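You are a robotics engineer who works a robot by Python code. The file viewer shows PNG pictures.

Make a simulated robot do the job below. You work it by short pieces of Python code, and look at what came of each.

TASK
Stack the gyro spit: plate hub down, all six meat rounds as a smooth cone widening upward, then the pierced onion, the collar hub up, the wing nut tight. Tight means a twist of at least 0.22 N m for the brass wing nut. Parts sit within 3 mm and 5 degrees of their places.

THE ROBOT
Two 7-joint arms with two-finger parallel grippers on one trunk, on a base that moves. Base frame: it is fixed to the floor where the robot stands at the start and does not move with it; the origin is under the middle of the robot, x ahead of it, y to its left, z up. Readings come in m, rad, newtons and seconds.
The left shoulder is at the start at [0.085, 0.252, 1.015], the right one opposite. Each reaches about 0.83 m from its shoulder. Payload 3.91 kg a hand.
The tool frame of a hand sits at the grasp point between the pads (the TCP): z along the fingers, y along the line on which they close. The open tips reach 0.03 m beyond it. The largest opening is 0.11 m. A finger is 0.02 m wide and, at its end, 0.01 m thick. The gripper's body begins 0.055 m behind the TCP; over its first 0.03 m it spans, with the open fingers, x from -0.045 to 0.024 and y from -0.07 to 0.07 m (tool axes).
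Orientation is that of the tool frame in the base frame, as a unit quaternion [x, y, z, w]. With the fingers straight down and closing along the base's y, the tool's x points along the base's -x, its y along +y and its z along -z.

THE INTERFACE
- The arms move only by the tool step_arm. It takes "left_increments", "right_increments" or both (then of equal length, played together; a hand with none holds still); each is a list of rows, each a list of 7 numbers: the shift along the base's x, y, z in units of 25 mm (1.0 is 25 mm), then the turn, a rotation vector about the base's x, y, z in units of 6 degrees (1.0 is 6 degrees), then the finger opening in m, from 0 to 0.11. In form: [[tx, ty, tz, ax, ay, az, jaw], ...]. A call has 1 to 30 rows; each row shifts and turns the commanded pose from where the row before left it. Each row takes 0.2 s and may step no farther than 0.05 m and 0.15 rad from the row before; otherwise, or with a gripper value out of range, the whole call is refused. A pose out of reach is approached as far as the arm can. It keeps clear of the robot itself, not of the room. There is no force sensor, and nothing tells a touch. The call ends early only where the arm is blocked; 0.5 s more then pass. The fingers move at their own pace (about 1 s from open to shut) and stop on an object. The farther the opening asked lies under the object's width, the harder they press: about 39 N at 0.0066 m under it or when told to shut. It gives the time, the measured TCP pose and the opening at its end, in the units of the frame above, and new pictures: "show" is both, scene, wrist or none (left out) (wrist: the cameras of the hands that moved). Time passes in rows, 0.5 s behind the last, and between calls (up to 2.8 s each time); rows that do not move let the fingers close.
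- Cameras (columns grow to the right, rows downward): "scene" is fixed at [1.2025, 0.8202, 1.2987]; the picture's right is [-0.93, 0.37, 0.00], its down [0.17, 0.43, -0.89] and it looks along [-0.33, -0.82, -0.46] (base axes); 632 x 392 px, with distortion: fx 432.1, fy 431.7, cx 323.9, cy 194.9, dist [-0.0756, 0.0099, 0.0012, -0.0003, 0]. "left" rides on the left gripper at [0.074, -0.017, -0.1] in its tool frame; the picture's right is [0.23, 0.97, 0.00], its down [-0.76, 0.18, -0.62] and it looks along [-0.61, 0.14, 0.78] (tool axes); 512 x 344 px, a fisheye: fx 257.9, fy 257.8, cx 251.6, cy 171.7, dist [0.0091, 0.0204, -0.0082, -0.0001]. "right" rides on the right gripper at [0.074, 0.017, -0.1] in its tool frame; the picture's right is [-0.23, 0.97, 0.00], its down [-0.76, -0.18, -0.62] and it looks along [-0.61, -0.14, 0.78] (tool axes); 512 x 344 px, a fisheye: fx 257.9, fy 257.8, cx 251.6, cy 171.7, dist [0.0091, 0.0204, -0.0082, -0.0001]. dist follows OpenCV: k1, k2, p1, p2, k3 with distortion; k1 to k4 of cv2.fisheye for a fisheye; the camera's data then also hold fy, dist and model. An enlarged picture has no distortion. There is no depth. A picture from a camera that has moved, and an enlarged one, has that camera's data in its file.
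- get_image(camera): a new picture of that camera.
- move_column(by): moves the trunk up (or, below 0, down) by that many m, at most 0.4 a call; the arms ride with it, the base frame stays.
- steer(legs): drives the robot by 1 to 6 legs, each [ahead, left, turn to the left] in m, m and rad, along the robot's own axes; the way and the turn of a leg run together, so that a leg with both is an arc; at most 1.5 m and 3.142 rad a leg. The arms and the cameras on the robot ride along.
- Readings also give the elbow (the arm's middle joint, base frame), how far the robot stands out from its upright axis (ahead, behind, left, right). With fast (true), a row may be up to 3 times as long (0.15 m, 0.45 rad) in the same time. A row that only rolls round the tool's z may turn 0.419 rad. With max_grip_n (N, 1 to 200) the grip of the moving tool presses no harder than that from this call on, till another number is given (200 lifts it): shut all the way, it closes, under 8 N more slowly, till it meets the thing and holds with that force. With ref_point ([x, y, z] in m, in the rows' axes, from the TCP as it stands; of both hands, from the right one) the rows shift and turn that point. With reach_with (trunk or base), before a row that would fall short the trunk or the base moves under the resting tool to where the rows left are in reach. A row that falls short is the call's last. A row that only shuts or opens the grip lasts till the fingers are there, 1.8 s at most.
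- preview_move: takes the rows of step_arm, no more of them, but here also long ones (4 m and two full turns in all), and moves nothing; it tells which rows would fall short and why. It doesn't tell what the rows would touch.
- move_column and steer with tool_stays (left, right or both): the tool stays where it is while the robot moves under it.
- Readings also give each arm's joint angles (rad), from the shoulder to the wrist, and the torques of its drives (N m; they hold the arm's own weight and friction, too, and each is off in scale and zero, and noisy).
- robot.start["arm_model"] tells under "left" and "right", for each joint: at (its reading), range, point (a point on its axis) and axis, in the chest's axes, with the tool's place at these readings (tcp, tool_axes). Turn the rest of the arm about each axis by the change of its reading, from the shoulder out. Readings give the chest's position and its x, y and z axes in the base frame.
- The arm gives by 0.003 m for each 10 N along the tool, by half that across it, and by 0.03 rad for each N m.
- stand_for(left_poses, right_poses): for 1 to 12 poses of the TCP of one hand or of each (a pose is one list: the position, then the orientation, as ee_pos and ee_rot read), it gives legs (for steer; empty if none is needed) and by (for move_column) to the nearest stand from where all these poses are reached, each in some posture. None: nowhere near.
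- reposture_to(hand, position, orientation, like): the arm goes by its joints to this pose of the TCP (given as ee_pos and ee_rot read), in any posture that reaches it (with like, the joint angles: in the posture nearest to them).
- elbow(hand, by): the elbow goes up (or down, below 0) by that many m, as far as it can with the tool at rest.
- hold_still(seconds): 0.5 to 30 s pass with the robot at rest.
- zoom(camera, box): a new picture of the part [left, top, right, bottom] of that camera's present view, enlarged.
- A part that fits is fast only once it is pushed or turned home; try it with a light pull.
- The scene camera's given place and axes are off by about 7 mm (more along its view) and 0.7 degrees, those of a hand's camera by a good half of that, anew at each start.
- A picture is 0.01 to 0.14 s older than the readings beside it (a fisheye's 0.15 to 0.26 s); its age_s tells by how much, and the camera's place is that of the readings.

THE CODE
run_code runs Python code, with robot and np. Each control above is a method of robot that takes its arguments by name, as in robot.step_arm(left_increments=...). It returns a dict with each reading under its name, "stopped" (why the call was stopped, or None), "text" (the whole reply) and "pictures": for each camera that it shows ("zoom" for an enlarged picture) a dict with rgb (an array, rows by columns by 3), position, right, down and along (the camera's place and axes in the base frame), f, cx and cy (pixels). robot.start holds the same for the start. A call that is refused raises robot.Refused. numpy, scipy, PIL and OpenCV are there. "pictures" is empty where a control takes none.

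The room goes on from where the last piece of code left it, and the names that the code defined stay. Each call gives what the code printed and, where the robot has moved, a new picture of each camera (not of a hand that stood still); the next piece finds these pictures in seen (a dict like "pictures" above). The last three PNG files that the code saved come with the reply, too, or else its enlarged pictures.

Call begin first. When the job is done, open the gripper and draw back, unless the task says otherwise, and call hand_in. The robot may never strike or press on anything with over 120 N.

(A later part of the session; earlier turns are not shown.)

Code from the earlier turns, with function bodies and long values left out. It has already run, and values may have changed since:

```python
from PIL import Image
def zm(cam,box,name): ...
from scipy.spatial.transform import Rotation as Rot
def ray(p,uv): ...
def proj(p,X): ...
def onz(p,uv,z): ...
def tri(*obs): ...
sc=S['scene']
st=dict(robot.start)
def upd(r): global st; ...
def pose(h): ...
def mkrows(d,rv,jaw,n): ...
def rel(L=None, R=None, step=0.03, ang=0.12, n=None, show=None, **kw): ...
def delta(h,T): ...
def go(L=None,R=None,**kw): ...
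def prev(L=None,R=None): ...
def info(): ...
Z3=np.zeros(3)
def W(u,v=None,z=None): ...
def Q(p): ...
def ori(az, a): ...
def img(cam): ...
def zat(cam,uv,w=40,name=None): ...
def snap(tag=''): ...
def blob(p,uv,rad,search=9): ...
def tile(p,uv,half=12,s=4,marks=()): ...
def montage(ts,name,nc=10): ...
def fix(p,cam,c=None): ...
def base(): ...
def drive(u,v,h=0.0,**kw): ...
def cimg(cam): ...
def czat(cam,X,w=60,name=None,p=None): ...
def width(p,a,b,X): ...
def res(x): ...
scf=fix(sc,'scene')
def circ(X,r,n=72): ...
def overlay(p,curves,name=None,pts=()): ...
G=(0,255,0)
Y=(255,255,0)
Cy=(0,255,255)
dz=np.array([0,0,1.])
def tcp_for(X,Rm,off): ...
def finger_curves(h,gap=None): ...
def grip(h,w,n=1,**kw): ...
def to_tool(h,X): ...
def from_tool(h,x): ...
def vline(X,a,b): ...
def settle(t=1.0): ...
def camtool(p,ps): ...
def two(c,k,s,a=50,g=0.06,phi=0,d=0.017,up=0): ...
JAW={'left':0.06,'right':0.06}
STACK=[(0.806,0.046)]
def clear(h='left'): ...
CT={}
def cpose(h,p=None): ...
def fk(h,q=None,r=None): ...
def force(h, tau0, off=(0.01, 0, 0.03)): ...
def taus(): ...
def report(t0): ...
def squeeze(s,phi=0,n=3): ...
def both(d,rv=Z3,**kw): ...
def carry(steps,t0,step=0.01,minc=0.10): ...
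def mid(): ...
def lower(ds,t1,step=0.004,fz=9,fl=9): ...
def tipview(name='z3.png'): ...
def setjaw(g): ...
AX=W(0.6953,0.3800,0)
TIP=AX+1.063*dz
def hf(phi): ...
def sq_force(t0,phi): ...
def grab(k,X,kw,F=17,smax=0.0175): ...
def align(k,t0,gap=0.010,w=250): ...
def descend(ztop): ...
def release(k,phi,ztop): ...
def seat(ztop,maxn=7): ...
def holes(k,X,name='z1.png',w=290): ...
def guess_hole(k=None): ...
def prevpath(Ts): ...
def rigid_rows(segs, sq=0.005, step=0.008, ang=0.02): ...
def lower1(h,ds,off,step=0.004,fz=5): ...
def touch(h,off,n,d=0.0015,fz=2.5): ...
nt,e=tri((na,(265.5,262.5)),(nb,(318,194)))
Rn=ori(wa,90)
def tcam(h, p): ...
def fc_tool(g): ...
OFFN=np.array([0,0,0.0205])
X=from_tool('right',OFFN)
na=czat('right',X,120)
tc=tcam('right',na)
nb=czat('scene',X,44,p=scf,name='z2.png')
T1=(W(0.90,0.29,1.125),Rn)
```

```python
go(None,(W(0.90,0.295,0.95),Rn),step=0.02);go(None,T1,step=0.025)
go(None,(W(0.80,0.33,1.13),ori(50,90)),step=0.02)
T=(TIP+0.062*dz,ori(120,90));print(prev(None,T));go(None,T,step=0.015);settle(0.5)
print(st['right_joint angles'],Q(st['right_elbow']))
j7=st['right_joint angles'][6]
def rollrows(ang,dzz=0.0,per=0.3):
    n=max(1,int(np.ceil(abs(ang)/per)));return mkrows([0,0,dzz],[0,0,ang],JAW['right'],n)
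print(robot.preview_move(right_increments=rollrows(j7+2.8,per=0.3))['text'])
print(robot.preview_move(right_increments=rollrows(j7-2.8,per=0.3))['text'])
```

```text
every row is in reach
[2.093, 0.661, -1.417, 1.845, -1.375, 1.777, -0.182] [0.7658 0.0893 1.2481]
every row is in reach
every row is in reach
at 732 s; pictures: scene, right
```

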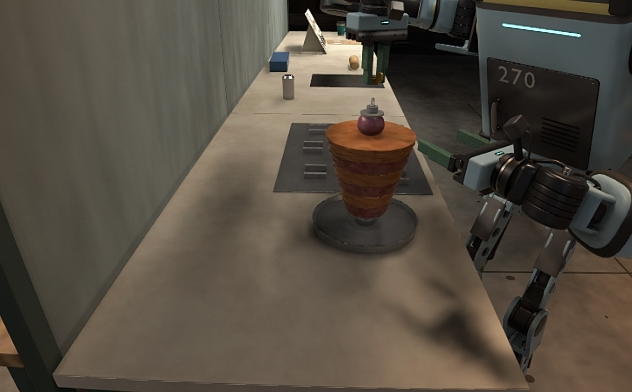

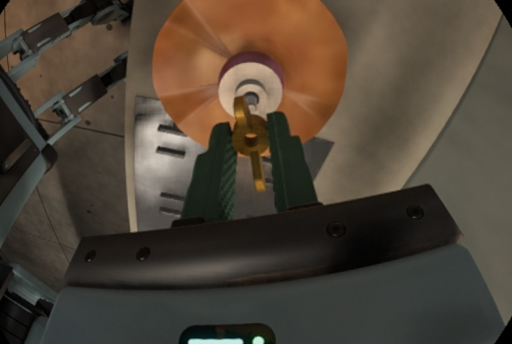

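```python
r=upd(robot.elbow(hand='right',by=0.06));print(r['stopped'],Q(st['right_elbow']),st['right_joint angles'])
go(None,(TIP+(0.0325+0.012)*dz,ori(110,90)),step=0.008);settle(0.5)
go(None,(TIP+(0.0325+0.004)*dz,ori(110,90)),step=0.004);settle(1.0)
def nutview(w=44):
    X=from_tool('right',[0,0,0.0325]);cp=cpose('right')
    print('nut bottom - tip',Q(X-TIP),Q(cp[0]+cp[1][:,2]*0.0325-TIP),'axis',Q(pose('right')[1][:,2]),Q(cp[1][:,2]))
    cv=[(vline(TIP,0.03,-0.02),Y)]
    a=czat('scene',TIP,w,p=scf);overlay(a,cv,'z2.png');b=czat('left',TIP,w+6);overlay(b,cv,'z3.png')
    return a,b
sa,sb=nutview();na=czat('right',TIP+0.01*dz,110,name='z1.png');print(Q(st['right_elbow']),st['right_joint angles'])
```

```text
None [0.7546 0.0775 1.3027] [2.323, 0.661, -1.719, 1.845, -1.246, 1.583, -0.234]
nut bottom - tip [-0.0009  0.0003  0.0053] [-0.0004  0.0003  0.0043] axis [-0.0045 -0.0003 -1.    ] [-0.0062 -0.0014 -1.    ]
[0.7596 0.0782 1.296 ] [2.29, 0.661, -1.749, 1.861, -1.276, 1.539, -0.054]
at 737 s; pictures: scene, right, z2.png, z3.png, z1.png
```

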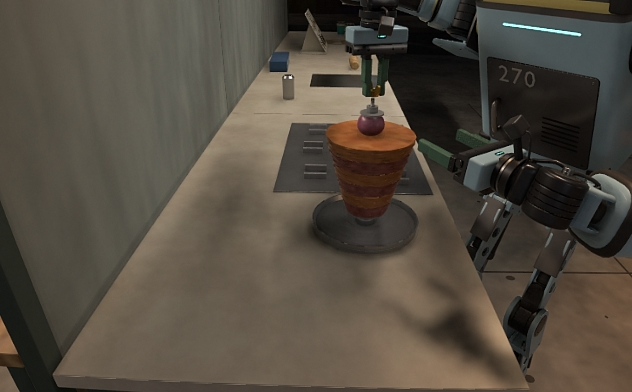

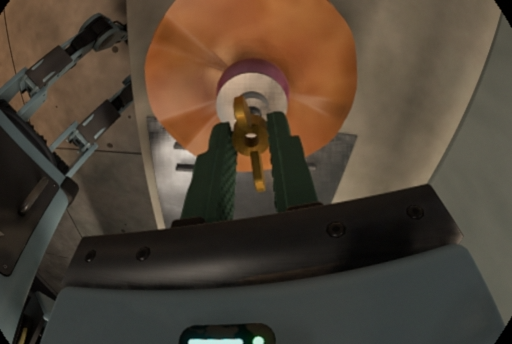

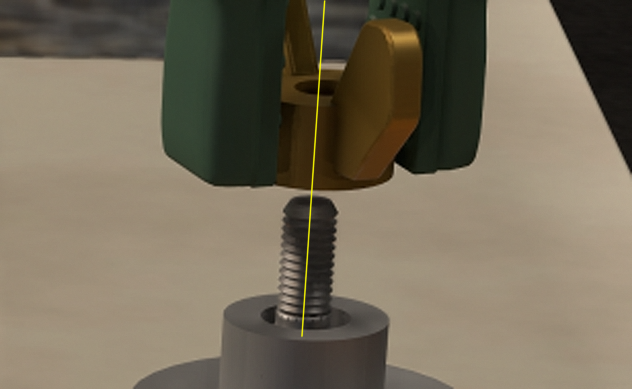

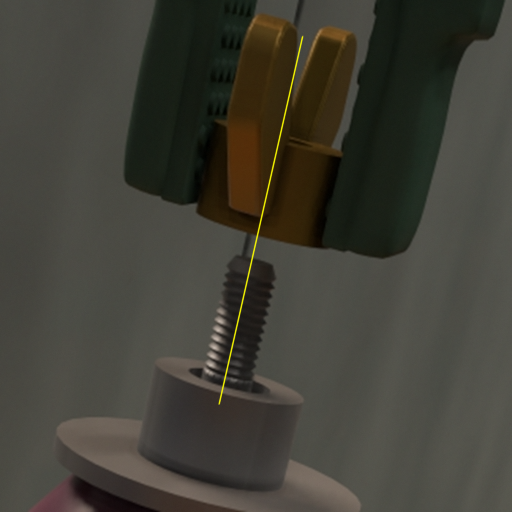

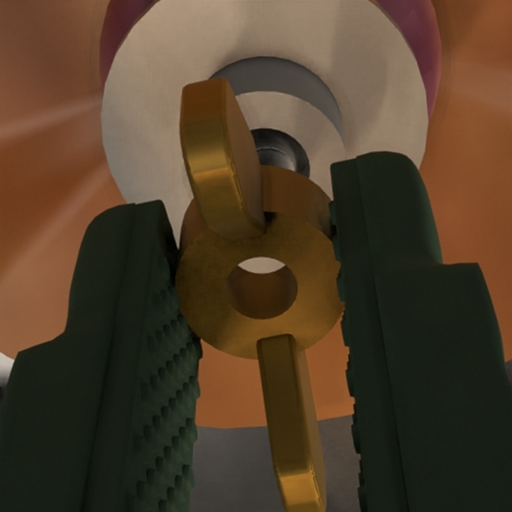

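```python
rel(None,(W(0.001,0.0002,0),Z3),n=1)
def roll(ang,dzz=0.0,per=0.25): 
    return upd(robot.step_arm(right_increments=rollrows(ang,dzz,per)))
r=roll(st['right_joint angles'][6]+2.45);settle(1.0)
print(st['right_joint angles'],Q(st['right_elbow']),Q(pose('right')[1][:,0]))
sa,sb=nutview()
```

```text
[2.143, 0.674, -1.571, 1.862, -1.363, 1.651, -2.417] [0.7656 0.0823 1.2595] [-0.3907 -0.9205 -0.0026]
nut bottom - tip [ 0.0007 -0.0002  0.0041] [-0.001   0.0008  0.0041] axis [-0.      0.0028 -1.    ] [ 0.0013  0.0017 -1.    ]
at 741 s; pictures: scene, right, z2.png, z3.png
```

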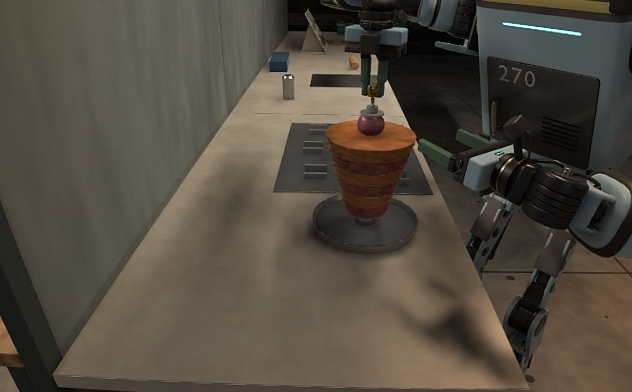

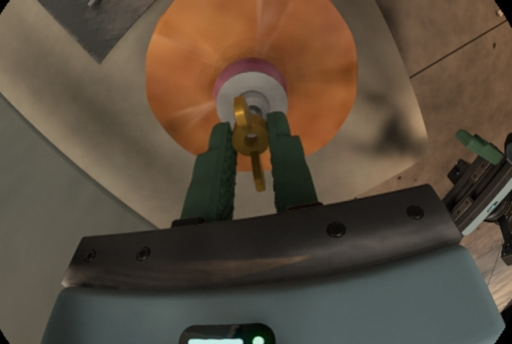

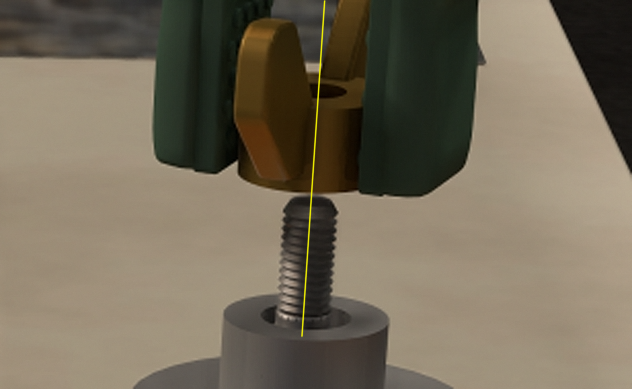

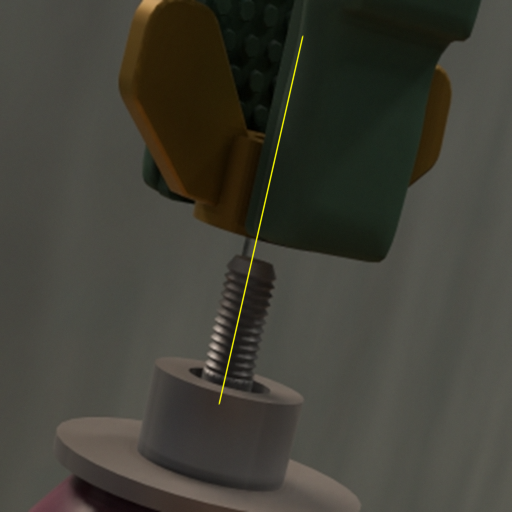

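```python
rel(None,(W(-0.0002,0.0007,0),Z3),n=1)
NB=np.array([0,0,0.0325])
settle(0.5);tfree=taus()['right'];print(tfree)
print(touch('right',NB,10,d=0.001,fz=3))
settle(0.5);print(force('right',tfree,NB))
sa,sb=nutview()
```

```text
[16.69 -0.53  7.97 -1.95 -0.01 -0.12 -0.06]
1.0665 [ 0.5  0.3 -0.5]
1.0664 [ 0.2 -0.  -0.4]
1.0648 [ 0.4 -0.1 -0.4]
1.0623 [ 0.5  0.2 -0.3]
1.0628 [ 0.4  0.4 -1.2]
1.0602 [ 0.   0.4 -0.9]
1.0600 [ 0.1 -0.6  1. ]
1.0581 [ 0.  -0.  -1.3]
1.0581 [ 0.2 -0.1  0.3]
1.0565 [ 0.5  0.5 -0.8]
False
[-0.429   0.0073 -0.4005]
nut bottom - tip [ 0.0005  0.0013 -0.0067] [-0.001   0.0011 -0.0045] axis [-0.      0.0028 -1.    ] [-0.      0.0013 -1.    ]
at 749 s; pictures: scene, right, z2.png, z3.png
```

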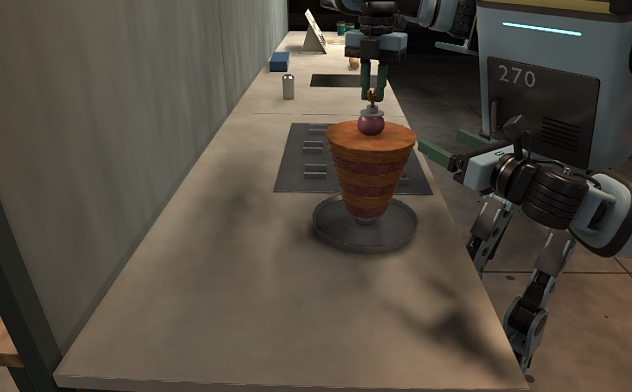

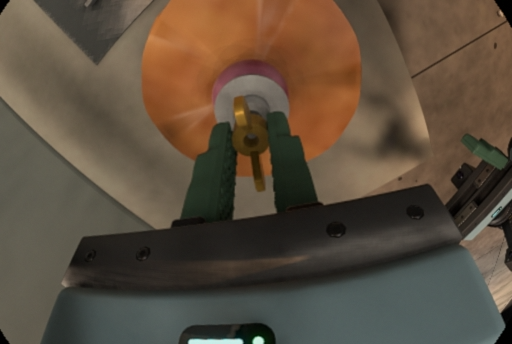

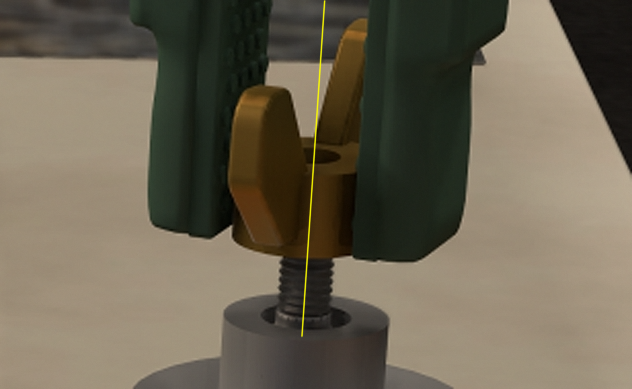

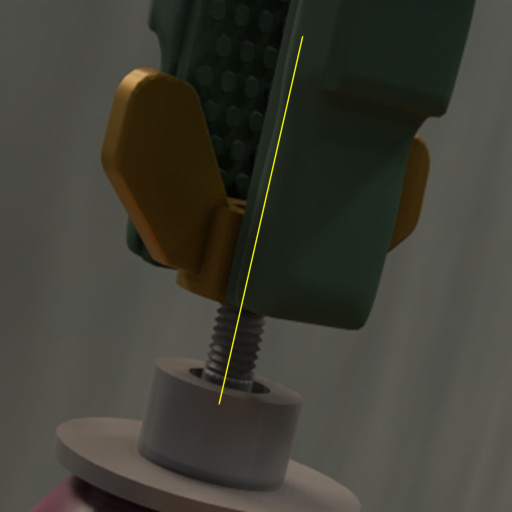

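```python
print(touch('right',NB,9,d=0.001,fz=3))
settle(0.5);print(force('right',tfree,NB))
sa,sb=nutview()
```

```text
1.0565 [0.1 0.  0.6]
1.0557 [ 0.2  0.3 -0.4]
1.0544 [-0.1 -0.2 -0.4]
1.0541 [ 0.   0.2 -0.1]
1.0514 [ 0.1  0.  -0.2]
1.0522 [1.  0.2 2.7]
1.0522 [0.5 0.2 0.9]
1.0522 [-0.6 -1.1 -4. ]
True
[-0.5818  0.1973 -5.3465]
nut bottom - tip [ 0.0008  0.0009 -0.0108] [-0.0021  0.001  -0.0117] axis [-0.0014  0.0014 -1.    ] [-0.0004  0.0003 -1.    ]
at 755 s; pictures: scene, right, z2.png, z3.png
```

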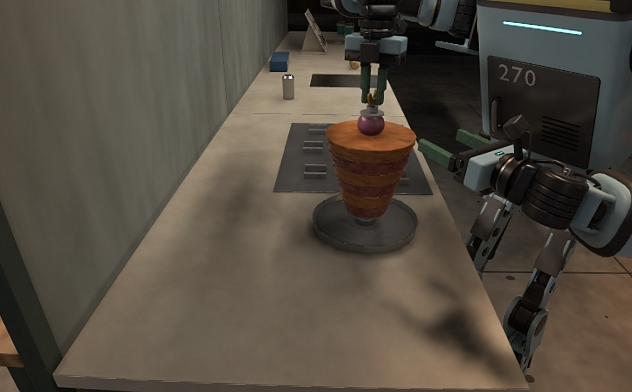

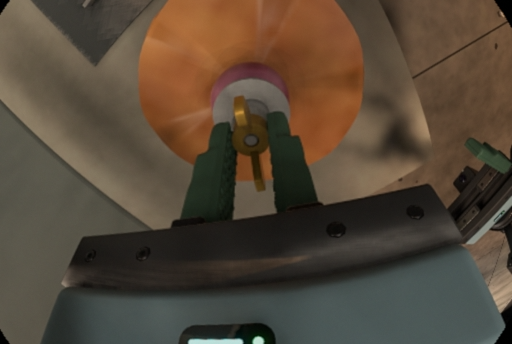

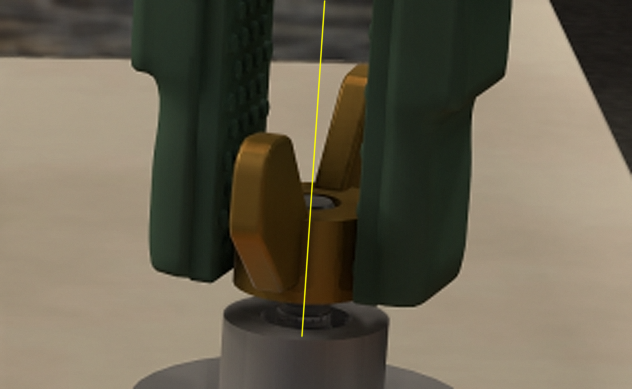

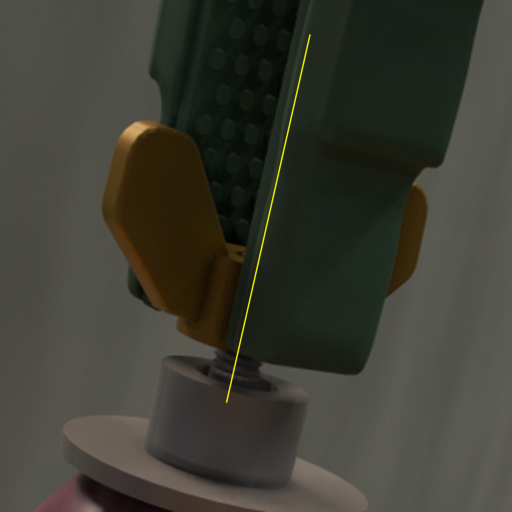

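```python
def heading(): x=Q(pose('right')[1][:,0]);return np.degrees(np.arctan2(x[1],x[0]))
def state(tag=''):
    F=force('right',tfree,NB);t7=st['right_joint torques'][6]
    print(tag,'j7 %.3f az %.1f t7 %.2f'%(st['right_joint angles'][6],heading(),t7),'nut',Q(from_tool('right',NB)-TIP),'F',np.round(F,1),'gap',st['right_finger_gap'])
    return F,t7
for i in range(6):
    r=roll(-0.78,-0.0002,per=0.2);F,t7=state()
    if r['stopped'] or abs(t7+0.06)>0.2 or np.linalg.norm(F)>16: break
settle(0.5);state();sa,sb=nutview()
```

```text
j7 -1.644 az -157.5 t7 -0.02 nut [ 0.0011  0.0005 -0.011 ] F [-0.7  0.8 -4.7] gap 0.0197
 j7 -0.866 az 157.6 t7 0.01 nut [ 0.0005 -0.0003 -0.0131] F [-0.5  2.8 -5.8] gap 0.0197
 j7 -0.093 az 112.9 t7 -0.02 nut [ 0.0002 -0.0006 -0.0132] F [-0.3  3.2 -7. ] gap 0.0197
 j7 0.674 az 68.2 t7 0.03 nut [-0.0014 -0.0001 -0.012 ] F [  2.1   1.6 -13.3] gap 0.0197
 j7 1.438 az 23.6 t7 0.00 nut [-0.0017  0.0002 -0.0121] F [ 1.6  3.2 -8.6] gap 0.0197
 j7 2.206 az -21.1 t7 0.01 nut [-0.0006  0.0009 -0.0114] F [ 1.7  1.1 -7.9] gap 0.0197
 j7 2.206 az -21.1 t7 -0.01 nut [-0.0006  0.001  -0.0114] F [ 2.   0.8 -7.8] gap 0.0197
nut bottom - tip [-0.0006  0.001  -0.0114] [-0.001   0.0006 -0.0127] axis [-0.0021  0.0039 -1.    ] [-0.0004  0.002  -1.    ]
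at 763 s; pictures: scene, right, z2.png, z3.png
```

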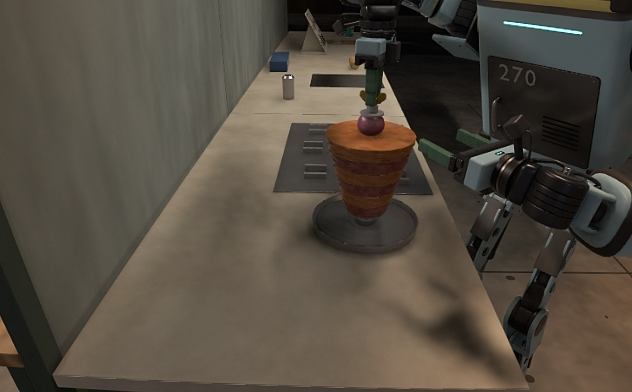

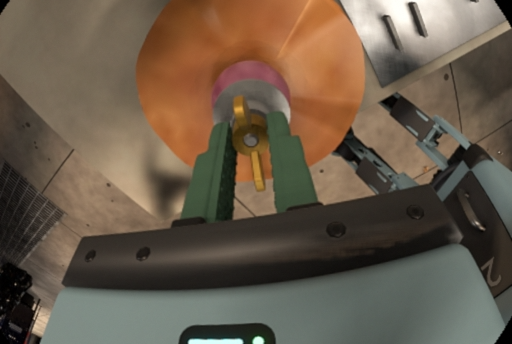

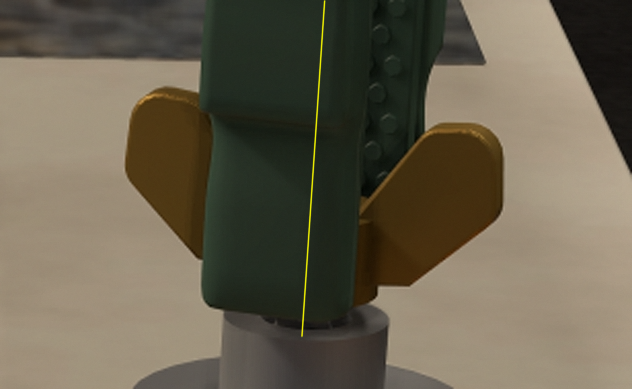

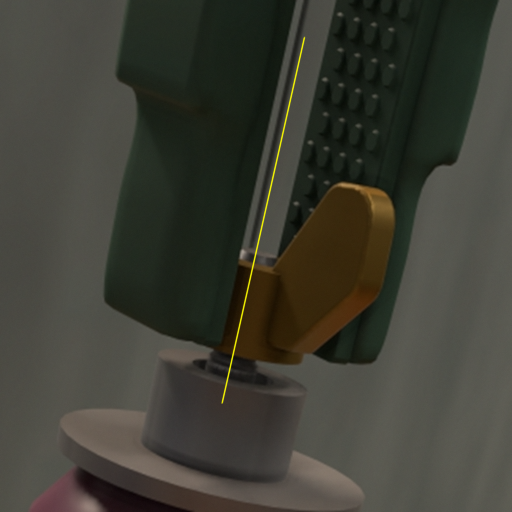

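```python
for i in range(4):
    rel(None,(0.001*dz,Z3),n=2);F,t7=state('pull')
    if F[2]>3: break
settle(0.5);F,t7=state('held')
sa,sb=nutview()
```

```text
pull j7 2.206 az -21.1 t7 -0.06 nut [-0.0006  0.0009 -0.0114] F [ 2.3 -0.1 -3.8] gap 0.0197
pull j7 2.206 az -21.1 t7 -0.09 nut [-0.0006  0.0009 -0.0114] F [ 2.3 -0.4 -2.3] gap 0.0197
pull j7 2.206 az -21.1 t7 -0.01 nut [-0.0006  0.0009 -0.0114] F [ 2.2  0.4 -4.2] gap 0.0197
pull j7 2.206 az -21.1 t7 -0.01 nut [-0.0006  0.0009 -0.0114] F [2.7 0.4 0.7] gap 0.0197
held j7 2.206 az -21.1 t7 -0.03 nut [-0.0007  0.0009 -0.0114] F [ 3.1  0.1 -0.6] gap 0.0197
nut bottom - tip [-0.0007  0.0009 -0.0114] [-0.001   0.0005 -0.0127] axis [-0.0041  0.0019 -1.    ] [-0.0014  0.0013 -1.    ]
at 766 s; pictures: scene, z2.png, z3.png
```

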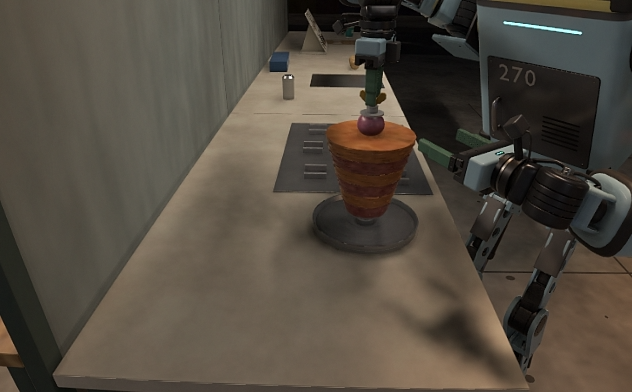

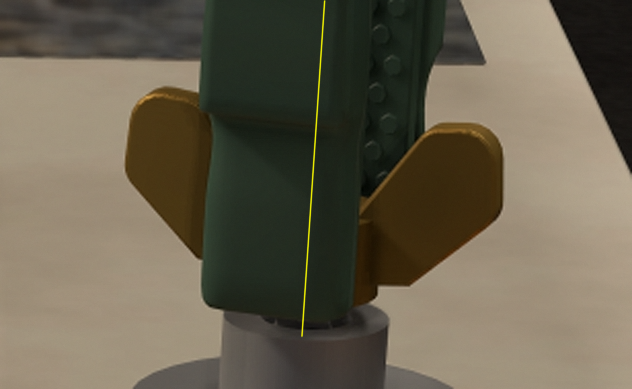

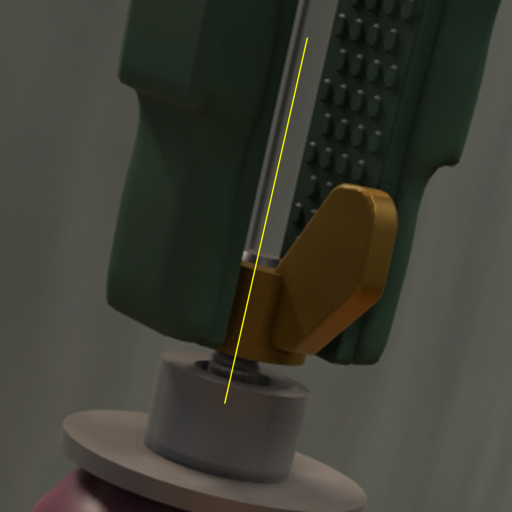

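```python
rel(None,(0.003*dz,Z3),n=3);settle(0.5);F,t7=state('pull')
a=czat('left',TIP,50,name='z1.png')
rel(None,(-0.003*dz,Z3),n=3);settle(0.5);state('back')
if F[2]>2.5:
    grip('right',0.072,4);state('open')
    roll(np.pi,per=0.3);settle(0.5);state('wound')
    sa,sb=nutview()
```

```text
pull j7 2.208 az -21.1 t7 0.04 nut [-0.0006  0.0009 -0.0114] F [3.2 0.9 5.9] gap 0.0197
back j7 2.206 az -21.1 t7 -0.05 nut [-0.0006  0.0009 -0.0114] F [ 2.8 -0.5  0.4] gap 0.0197
open j7 2.204 az -21.2 t7 -0.06 nut [ 0.0023  0.0014 -0.0113] F [ 0.3  0.3 -0.6] gap 0.072
wound j7 -0.887 az 159.0 t7 -0.02 nut [ 0.0012  0.0002 -0.0105] F [-0.   0.2 -2.9] gap 0.072
nut bottom - tip [ 0.0012  0.0002 -0.0105] [ 0.0003  0.0022 -0.0121] axis [ 0.0021 -0.0039 -1.    ] [-0.0002 -0.0004 -1.    ]
at 773 s; pictures: scene, right, z1.png, z2.png, z3.png
```

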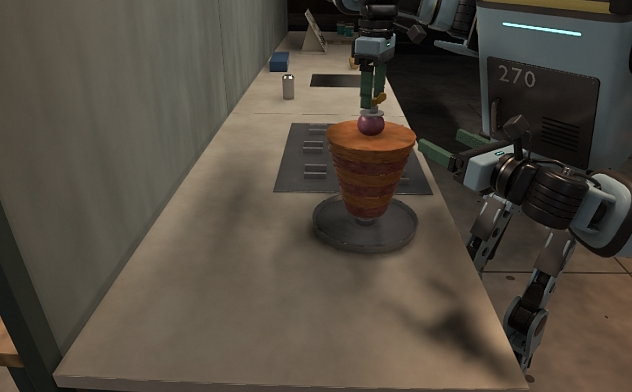

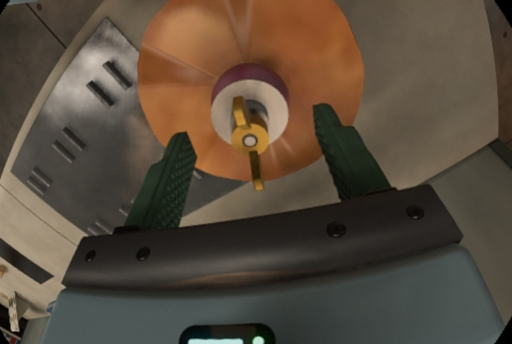

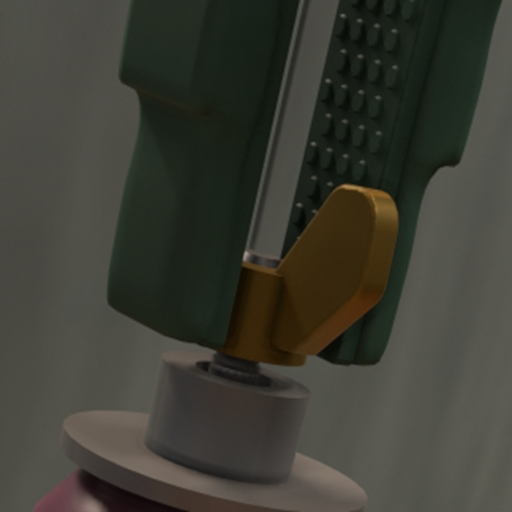

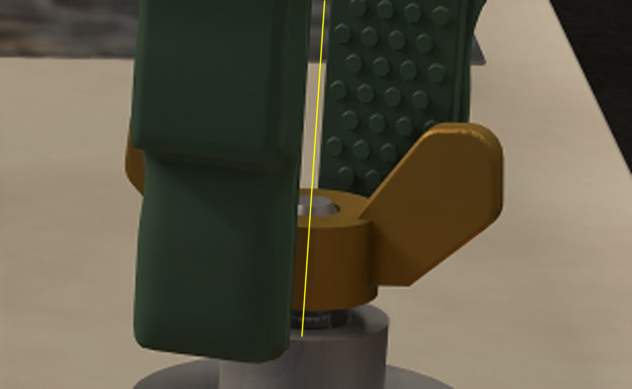

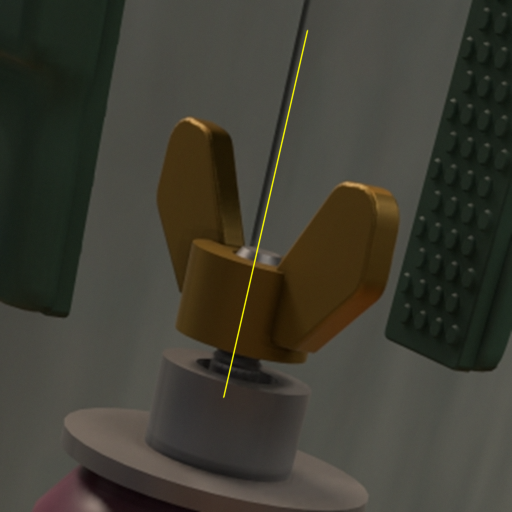

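```python
rel(None,(W(-0.0013,-0.0007,0),Z3),n=1)
PITCH=0.00125
def stroke(j_end=1.57,chunk=0.35):
    grip('right',0.028,4);grip('right',0.0,3);state('closed')
    while st['right_joint angles'][6]<j_end-0.05:
        a=min(chunk,j_end-st['right_joint angles'][6])
        r=roll(-a,-PITCH*a/2/np.pi,per=0.15)
        t7=st['right_joint torques'][6];F=force('right',tfree,NB)
        print('%.2f'%t7,end=' ')
        if r['stopped'] or abs(t7)>0.13 or np.linalg.norm(F)>16:
            print();state('HALT');return False
    print();state('end');return True
def rewind():
    grip('right',0.072,4);roll(np.pi,per=0.3)
for i in range(3):
    ok=stroke()
    if not ok: break
    rewind()
settle(0.5);state();sa,sb=nutview()
```

```text
closed j7 -0.883 az 159.0 t7 -0.07 nut [ 0.0001  0.0011 -0.0129] F [-0.8 -1.4 -1.4] gap 0.0198
-0.10 0.00 0.01 -0.03 0.05 -0.05 -0.02 
end j7 1.534 az 18.6 t7 -0.02 nut [ 0.0007  0.0008 -0.0131] F [-2.9  0.2 -1.9] gap 0.0198
closed j7 -1.573 az -161.3 t7 -0.08 nut [-0.0007  0.0003 -0.0115] F [-0.6  0.  -0.3] gap 0.0197
0.03 -0.04 -0.04 0.01 -0.08 -0.04 -0.10 -0.01 -0.01 
end j7 1.532 az 18.3 t7 -0.01 nut [ 0.0008  0.0008 -0.0119] F [-2.6  0.6 -0.9] gap 0.0197
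closed j7 -1.560 az -161.8 t7 0.05 nut [-0.001  -0.0007 -0.0132] F [-0.7  1.4 -1.3] gap 0.0199
-0.01 -0.02 0.03 -0.08 0.00 -0.01 0.04 0.00 -0.02 
end j7 1.550 az 17.6 t7 -0.02 nut [-0.0004  0.0008 -0.0125] F [-4.2  0.5  4.8] gap 0.0199
 j7 -1.552 az -162.2 t7 -0.07 nut [-0.0017  0.001  -0.0125] F [-0.5  0.3 -0.7] gap 0.0719
nut bottom - tip [-0.0017  0.001  -0.0125] [-0.0022  0.0009 -0.0124] axis [ 0.0037  0.0014 -1.    ] [ 0.003  -0.0007 -1.    ]
at 818 s; pictures: scene, right, z2.png, z3.png
```

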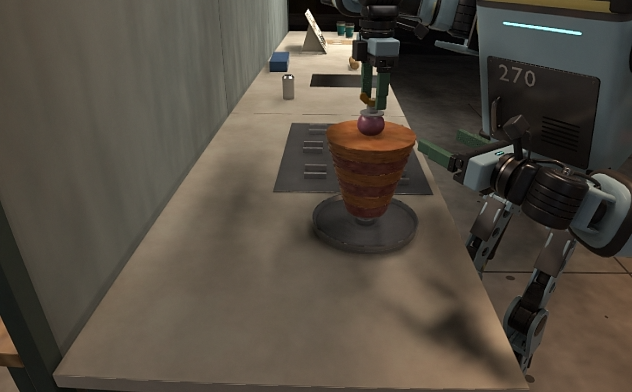

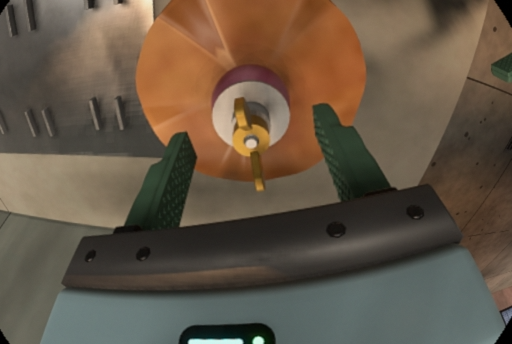

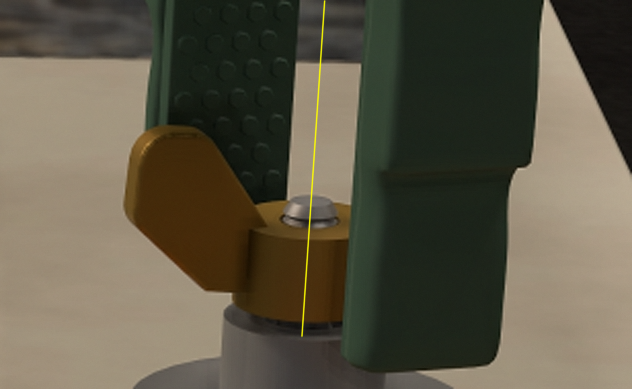

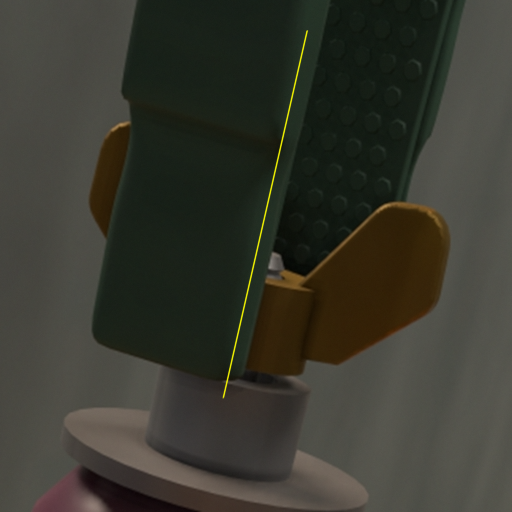

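```python
rel(None,(W(0.0015,-0.0001,-0.0006),Z3),n=1)
for i in range(3):
    ok=stroke(chunk=0.26)
    if not ok: break
    rewind()
settle(0.5);state();sa,sb=nutview()
```

```text
closed j7 -1.555 az -162.2 t7 -0.03 nut [ 0.0006  0.0011 -0.0119] F [-0.5  0.3 -0.7] gap 0.0198
-0.03 0.00 -0.04 -0.01 0.04 0.04 -0.01 0.01 -0.03 -0.03 -0.02 -0.05 
end j7 1.520 az 19.0 t7 -0.05 nut [-0.0004  0.0002 -0.012 ] F [-0.4 -0.2  0.1] gap 0.0198
closed j7 -1.580 az -161.0 t7 -0.05 nut [-0.0006  0.0007 -0.0111] F [ 0.  -0.9 -0.3] gap 0.0197
-0.07 -0.05 -0.01 -0.05 -0.10 0.01 -0.05 -0.13 0.01 -0.03 0.03 -0.07 -0.03 
end j7 1.569 az 16.4 t7 -0.03 nut [-0.0003  0.0006 -0.0132] F [2.5 0.4 0.1] gap 0.0197
closed j7 -1.532 az -163.6 t7 -0.06 nut [-0.0004  0.0009 -0.0117] F [ 0.  -0.9 -0.9] gap 0.02
-0.01 -0.08 0.00 -0.10 -0.09 -0.03 0.02 -0.08 -0.06 -0.07 -0.10 -0.02 
end j7 1.550 az 17.4 t7 -0.02 nut [ 0.0001  0.0011 -0.0121] F [0.2 0.6 2.1] gap 0.02
 j7 -1.548 az -162.7 t7 0.00 nut [ 0.0007  0.0008 -0.0123] F [-0.4  0.1 -0.4] gap 0.0724
nut bottom - tip [ 0.0007  0.0008 -0.0123] [ 0.0002  0.0009 -0.0115] axis [ 0.0045 -0.0004 -1.    ] [ 0.0046 -0.     -1.    ]
at 866 s; pictures: scene, z2.png, z3.png
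```

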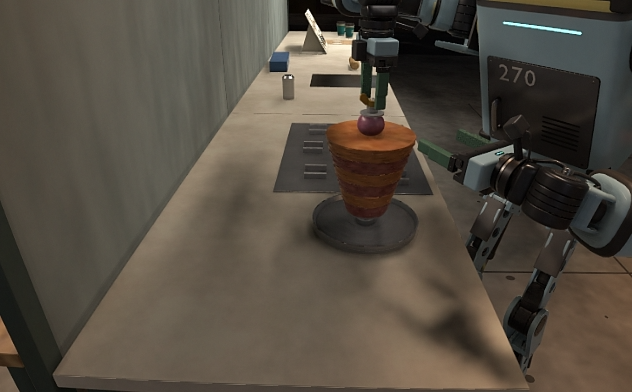

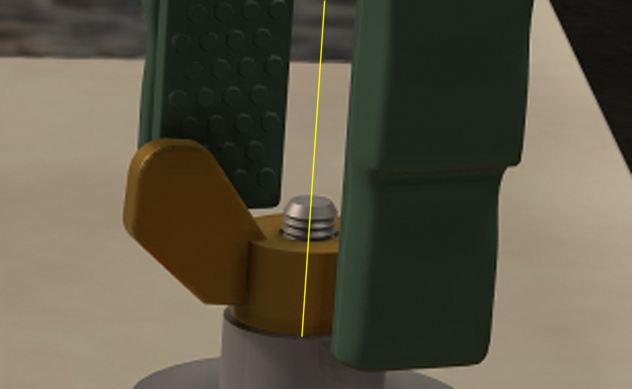

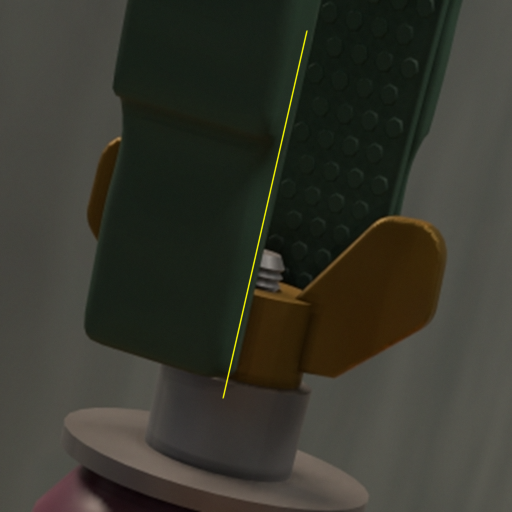

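```python
rel(None,(W(-0.0004,0,-0.0033),Z3),n=3)
def t7avg(n=6):
    v=[]
    for i in range(n): settle(0.5);v.append(st['right_joint torques'][6])
    return np.mean(v),np.std(v)
b7,sd=t7avg(12);print('baseline',b7,sd);state()
grip('right',0.028,4);grip('right',0.0,3);print('closed',t7avg(6));state()
log=[]
while st['right_joint angles'][6]<2.0:
    r=roll(-0.12,per=0.06);t=st['right_joint torques'][6]-b7
    if t>0.09: t=t7avg(4)[0]-b7
    log.append((st['right_joint angles'][6],round(t,2)))
    if r['stopped'] or t>0.10: break
print(log);state()
sa,sb=nutview();na=czat('right',from_tool('right',OFFN),120,name='z1.png')
```

```text
baseline -0.06166666666666667 0.0341158158174312
 j7 -1.546 az -162.7 t7 -0.04 nut [-0.0003  0.0004 -0.0152] F [-0.1  0.  -0.7] gap 0.0724
closed (np.float64(-0.04833333333333333), np.float64(0.01950783318453271))
 j7 -1.546 az -162.7 t7 -0.08 nut [-0.0005  0.0007 -0.0152] F [-0.3 -0.8 -0.2] gap 0.0198
[(-1.433, np.float64(0.05)), (-1.307, np.float64(0.05)), (-1.194, np.float64(0.0)), (-1.07, np.float64(-0.08)), (-0.958, np.float64(0.0)), (-0.834, np.float64(0.07)), (-0.712, np.float64(0.07)), (-0.599, np.float64(-0.02)), (-0.483, np.float64(0.02)), (-0.358, np.float64(0.0)), (-0.244, np.float64(0.03)), (-0.119, np.float64(0.08)), (-0.005, np.float64(0.07)), (0.119, np.float64(0.02)), (0.232, np.float64(0.06)), (0.356, np.float64(0.08)), (0.468, np.float64(0.06)), (0.585, np.float64(0.02)), (0.702, np.float64(0.04)), (0.82, np.float64(0.06)), (0.942, np.float64(0.05)), (1.063, np.float64(0.09)), (1.175, np.float64(0.07)), (1.299, np.float64(0.11))]
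 j7 1.299 az 32.3 t7 0.00 nut [-0.0009  0.0004 -0.0157] F [ 0.3 -0.2 -0.8] gap 0.0198
nut bottom - tip [-0.0009  0.0004 -0.0157] [-0.0006 -0.0009 -0.0164] axis [-0.0053 -0.0028 -1.    ] [-0.003  -0.0012 -1.    ]
at 911 s; pictures: scene, right, z2.png, z3.png, z1.png
```

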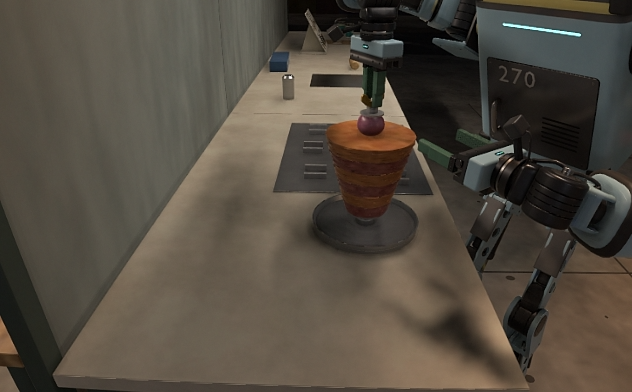

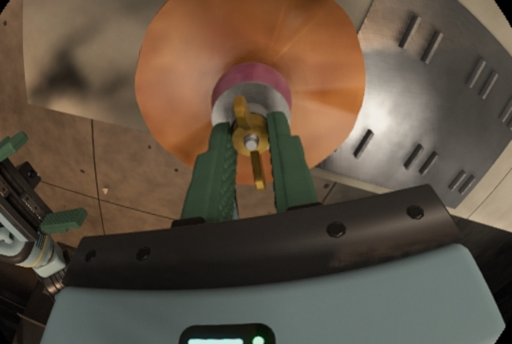

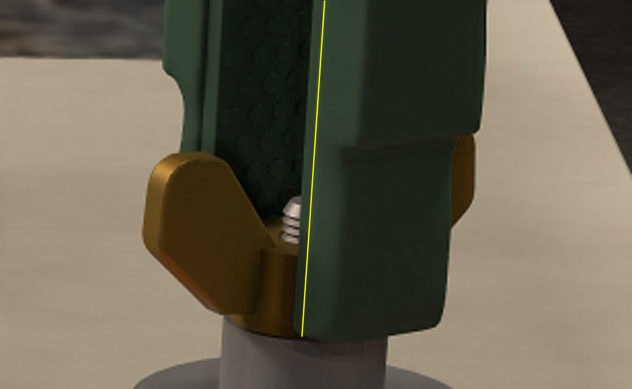

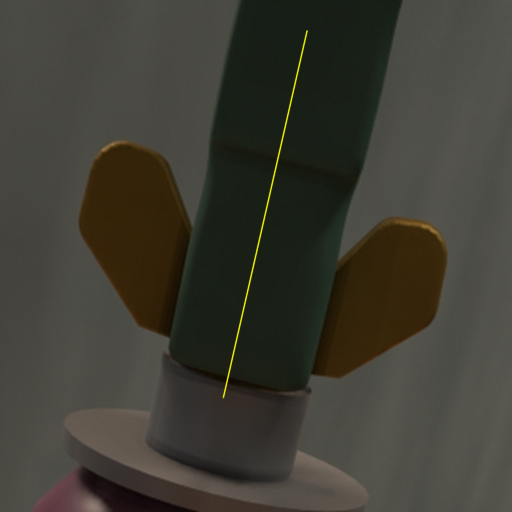

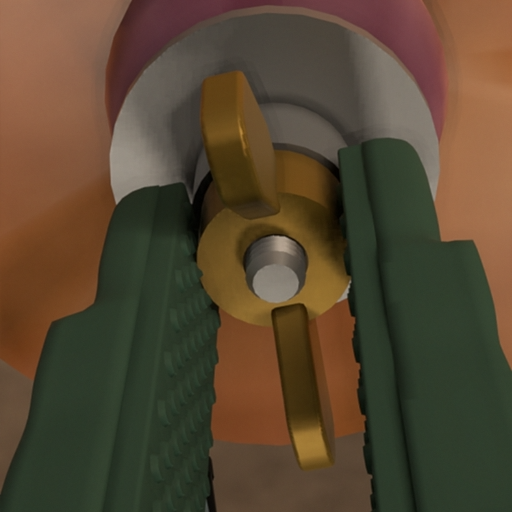

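```python
rewind();b7b,sd=t7avg(12);print('baseline',b7b,sd);b7=(b7+b7b)/2;state()
grip('right',0.028,4);grip('right',0.0,3);state()
def tighten(target,step=0.10,jmax=1.9):
    while st['right_joint angles'][6]<jmax:
        r=roll(-step,per=0.05);t=t7avg(4)[0]-b7
        print('j7 %.3f T %.2f gap %s'%(st['right_joint angles'][6],t,st['right_finger_gap']))
        if r['stopped'] or t>target: return True
        if t>0.2: step=0.04
    return False
print(tighten(0.30));state()
sa,sb=nutview();na=czat('right',from_tool('right',OFFN),120,name='z1.png')
```

```text
baseline -0.0625 0.025207472437090293
 j7 -1.806 az -147.8 t7 -0.10 nut [-0.0006  0.0002 -0.0157] F [-0.2 -0.2 -0.7] gap 0.0718
 j7 -1.806 az -147.7 t7 -0.02 nut [-0.0007  0.0004 -0.0157] F [ 0.3 -0.8 -0.4] gap 0.0196
j7 -1.710 T 0.12 gap 0.0196
j7 -1.607 T 0.12 gap 0.0196
j7 -1.510 T 0.17 gap 0.02
j7 -1.412 T 0.04 gap 0.0193
j7 -1.312 T 0.01 gap 0.0191
j7 -1.210 T 0.07 gap 0.0186
j7 -1.114 T 0.10 gap 0.0186
j7 -1.016 T 0.16 gap 0.0186
j7 -0.916 T 0.13 gap 0.0186
j7 -0.820 T 0.11 gap 0.0186
j7 -0.719 T 0.12 gap 0.0186
j7 -0.618 T 0.14 gap 0.0186
j7 -0.518 T 0.14 gap 0.0186
j7 -0.419 T 0.15 gap 0.0186
j7 -0.321 T 0.15 gap 0.0186
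j7 -0.227 T 0.17 gap 0.0186
j7 -0.127 T 0.22 gap 0.0184
j7 -0.087 T 0.18 gap 0.0184
j7 -0.047 T 0.18 gap 0.0184
j7 -0.009 T 0.19 gap 0.0184
j7 0.031 T 0.20 gap 0.0184
j7 0.072 T 0.24 gap 0.0184
j7 0.110 T 0.19 gap 0.0184
j7 0.150 T 0.24 gap 0.0184
j7 0.190 T 0.19 gap 0.0184
j7 0.230 T 0.22 gap 0.0185
j7 0.269 T 0.18 gap 0.0185
j7 0.304 T 0.19 gap 0.0185
j7 0.346 T 0.21 gap 0.0185
j7 0.386 T 0.22 gap 0.0185
j7 0.424 T 0.20 gap 0.0185
j7 0.464 T 0.22 gap 0.0185
j7 0.503 T 0.22 gap 0.0186
j7 0.543 T 0.23 gap 0.019
j7 0.583 T 0.19 gap 0.0189
j7 0.621 T 0.21 gap 0.0191
j7 0.661 T 0.19 gap 0.0193
j7 0.702 T 0.24 gap 0.0194
j7 0.742 T 0.21 gap 0.0194
j7 0.780 T 0.25 gap 0.0194
j7 0.820 T 0.22 gap 0.0194
j7 0.859 T 0.24 gap 0.0194
j7 0.895 T 0.24 gap 0.0194
j7 0.935 T 0.18 gap 0.0194
j7 0.960 T 0.67 gap 0.0195
True
 j7 0.960 az 52.1 t7 0.60 nut [-0.0002  0.0011 -0.0158] F [0.5 0.3 5.2] gap 0.0195
nut bottom - tip [-0.0002  0.0011 -0.0158] [ 0.0002 -0.0004 -0.0164] axis [ 0.0012 -0.0016 -1.    ] [ 0.0006  0.0009 -1.    ]
at 1041 s; pictures: scene, right, z2.png, z3.png, z1.png
```

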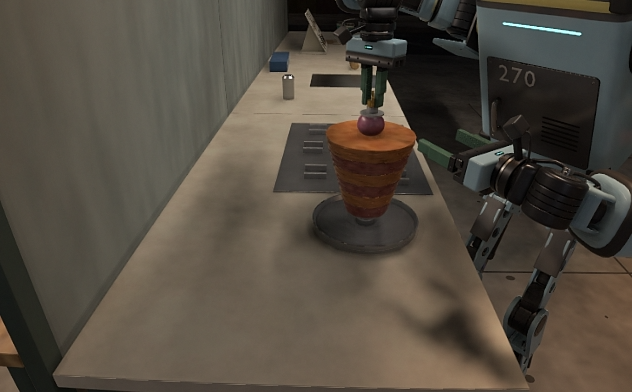

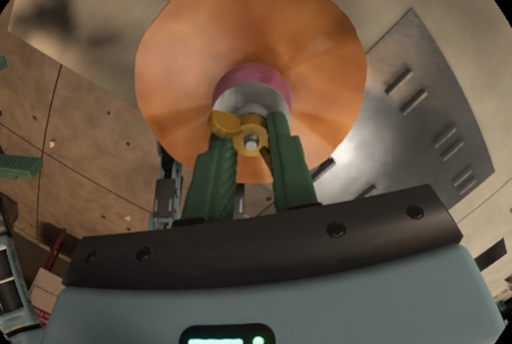

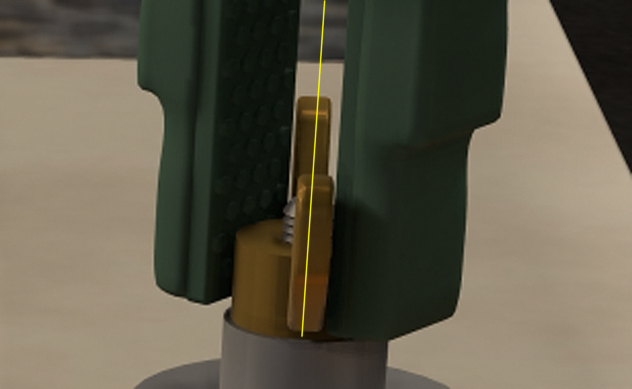

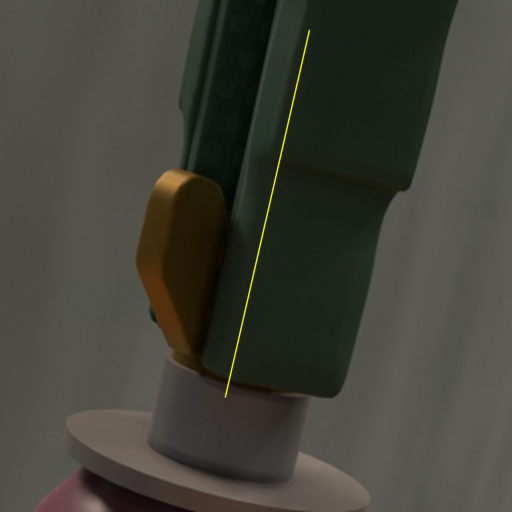

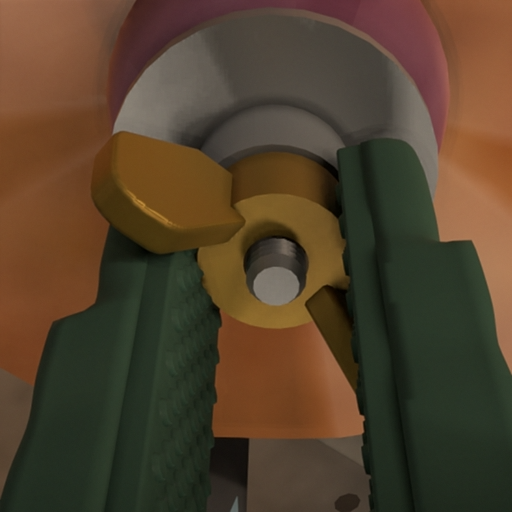

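```python
print('holding',t7avg(4)[0]-b7)
before=czat('scene',TIP,44,p=scf)
grip('right',0.072,5);settle(0.5);state('open')
rel(None,(0.06*dz,Z3),step=0.01);settle(3.0)
after=czat('scene',TIP,44,p=scf)
Image.fromarray(np.vstack([before['rgb'],after['rgb']])).save('z2.png')
b=czat('left',AX+1.04*dz,75,name='z3.png')
a=czat('scene',AX+0.92*dz,250,p=scf,name='z1.png')
```

```text
holding 0.6420833333333335
open j7 0.977 az 51.0 t7 -0.08 nut [-0.0001  0.0015 -0.0154] F [ 0.   0.1 -0.7] gap 0.0717
at 1050 s; pictures: scene, right, z2.png, z3.png, z1.png
```

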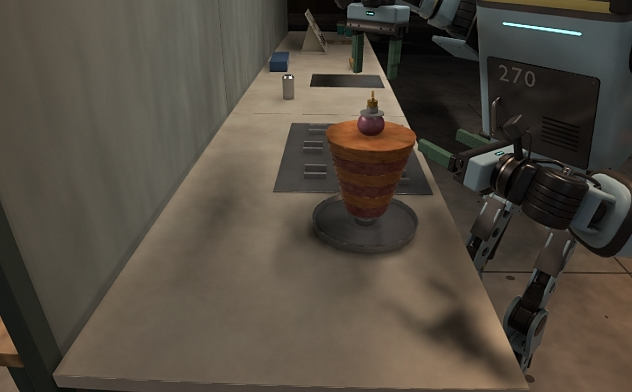

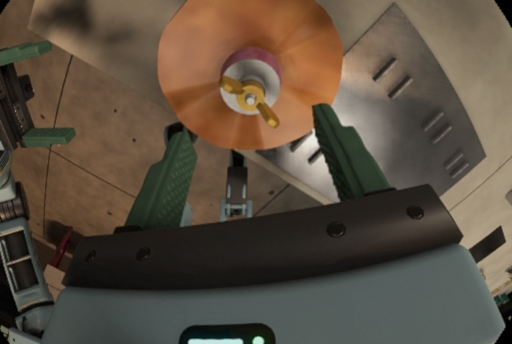

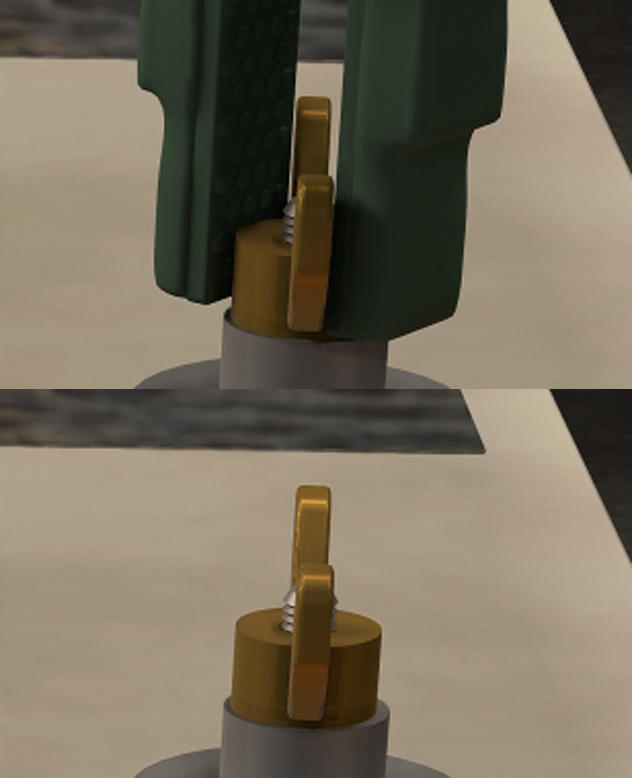

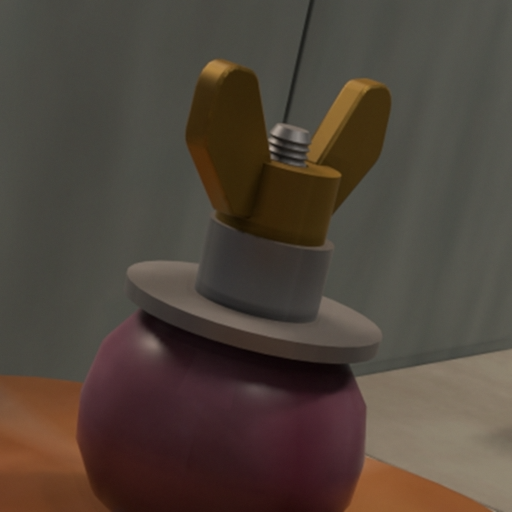

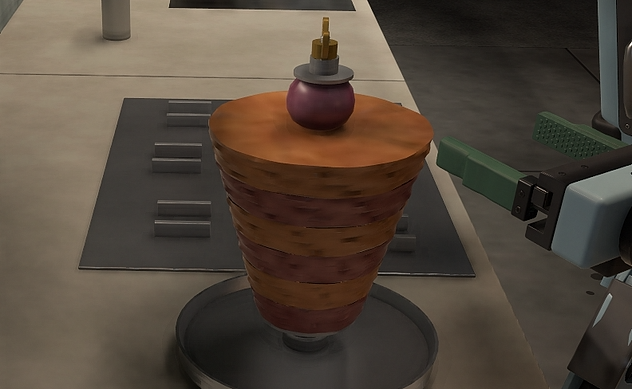

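```python
setjaw(0.11)
rel((W(-0.05,0.05,0.03),Z3),(W(-0.03,-0.06,0.02),Z3),step=0.02)
b=base();drive(0.02,0.21,b[2])
TLv=(W(0.40,0.56,0.80),ori(-30,-3));t=prev(TLv);print(t,Q(pose('left')[0]))
if t.startswith('every'):
    go((W(0.39,0.57,0.95),ori(-35,-3)),step=0.02);go(TLv,step=0.02);settle(1.0)
    a=czat('left',AX+0.80*dz,70,name='z1.png')
s_now=img('scene');d=np.abs(s_now['rgb'].astype(int)-sc['rgb'].astype(int)).sum(2)
Image.fromarray(np.vstack([sc['rgb'],s_now['rgb']])).save('z2.png')
f=czat('scene',AX+0.92*dz,250,p=scf)
overlay(f,[(circ(AX+z*dz,r),G) for z,r in STACK[6:7]]+[(circ(AX+1.0335*dz,0.025),G)],'z3.png')
```

```text
base [0.0187 0.2081 0.694 ]
every row is in reach [0.2952 0.6078 1.066 ]
at 1060 s; pictures: scene, right, left, z1.png, z2.png, z3.png
```

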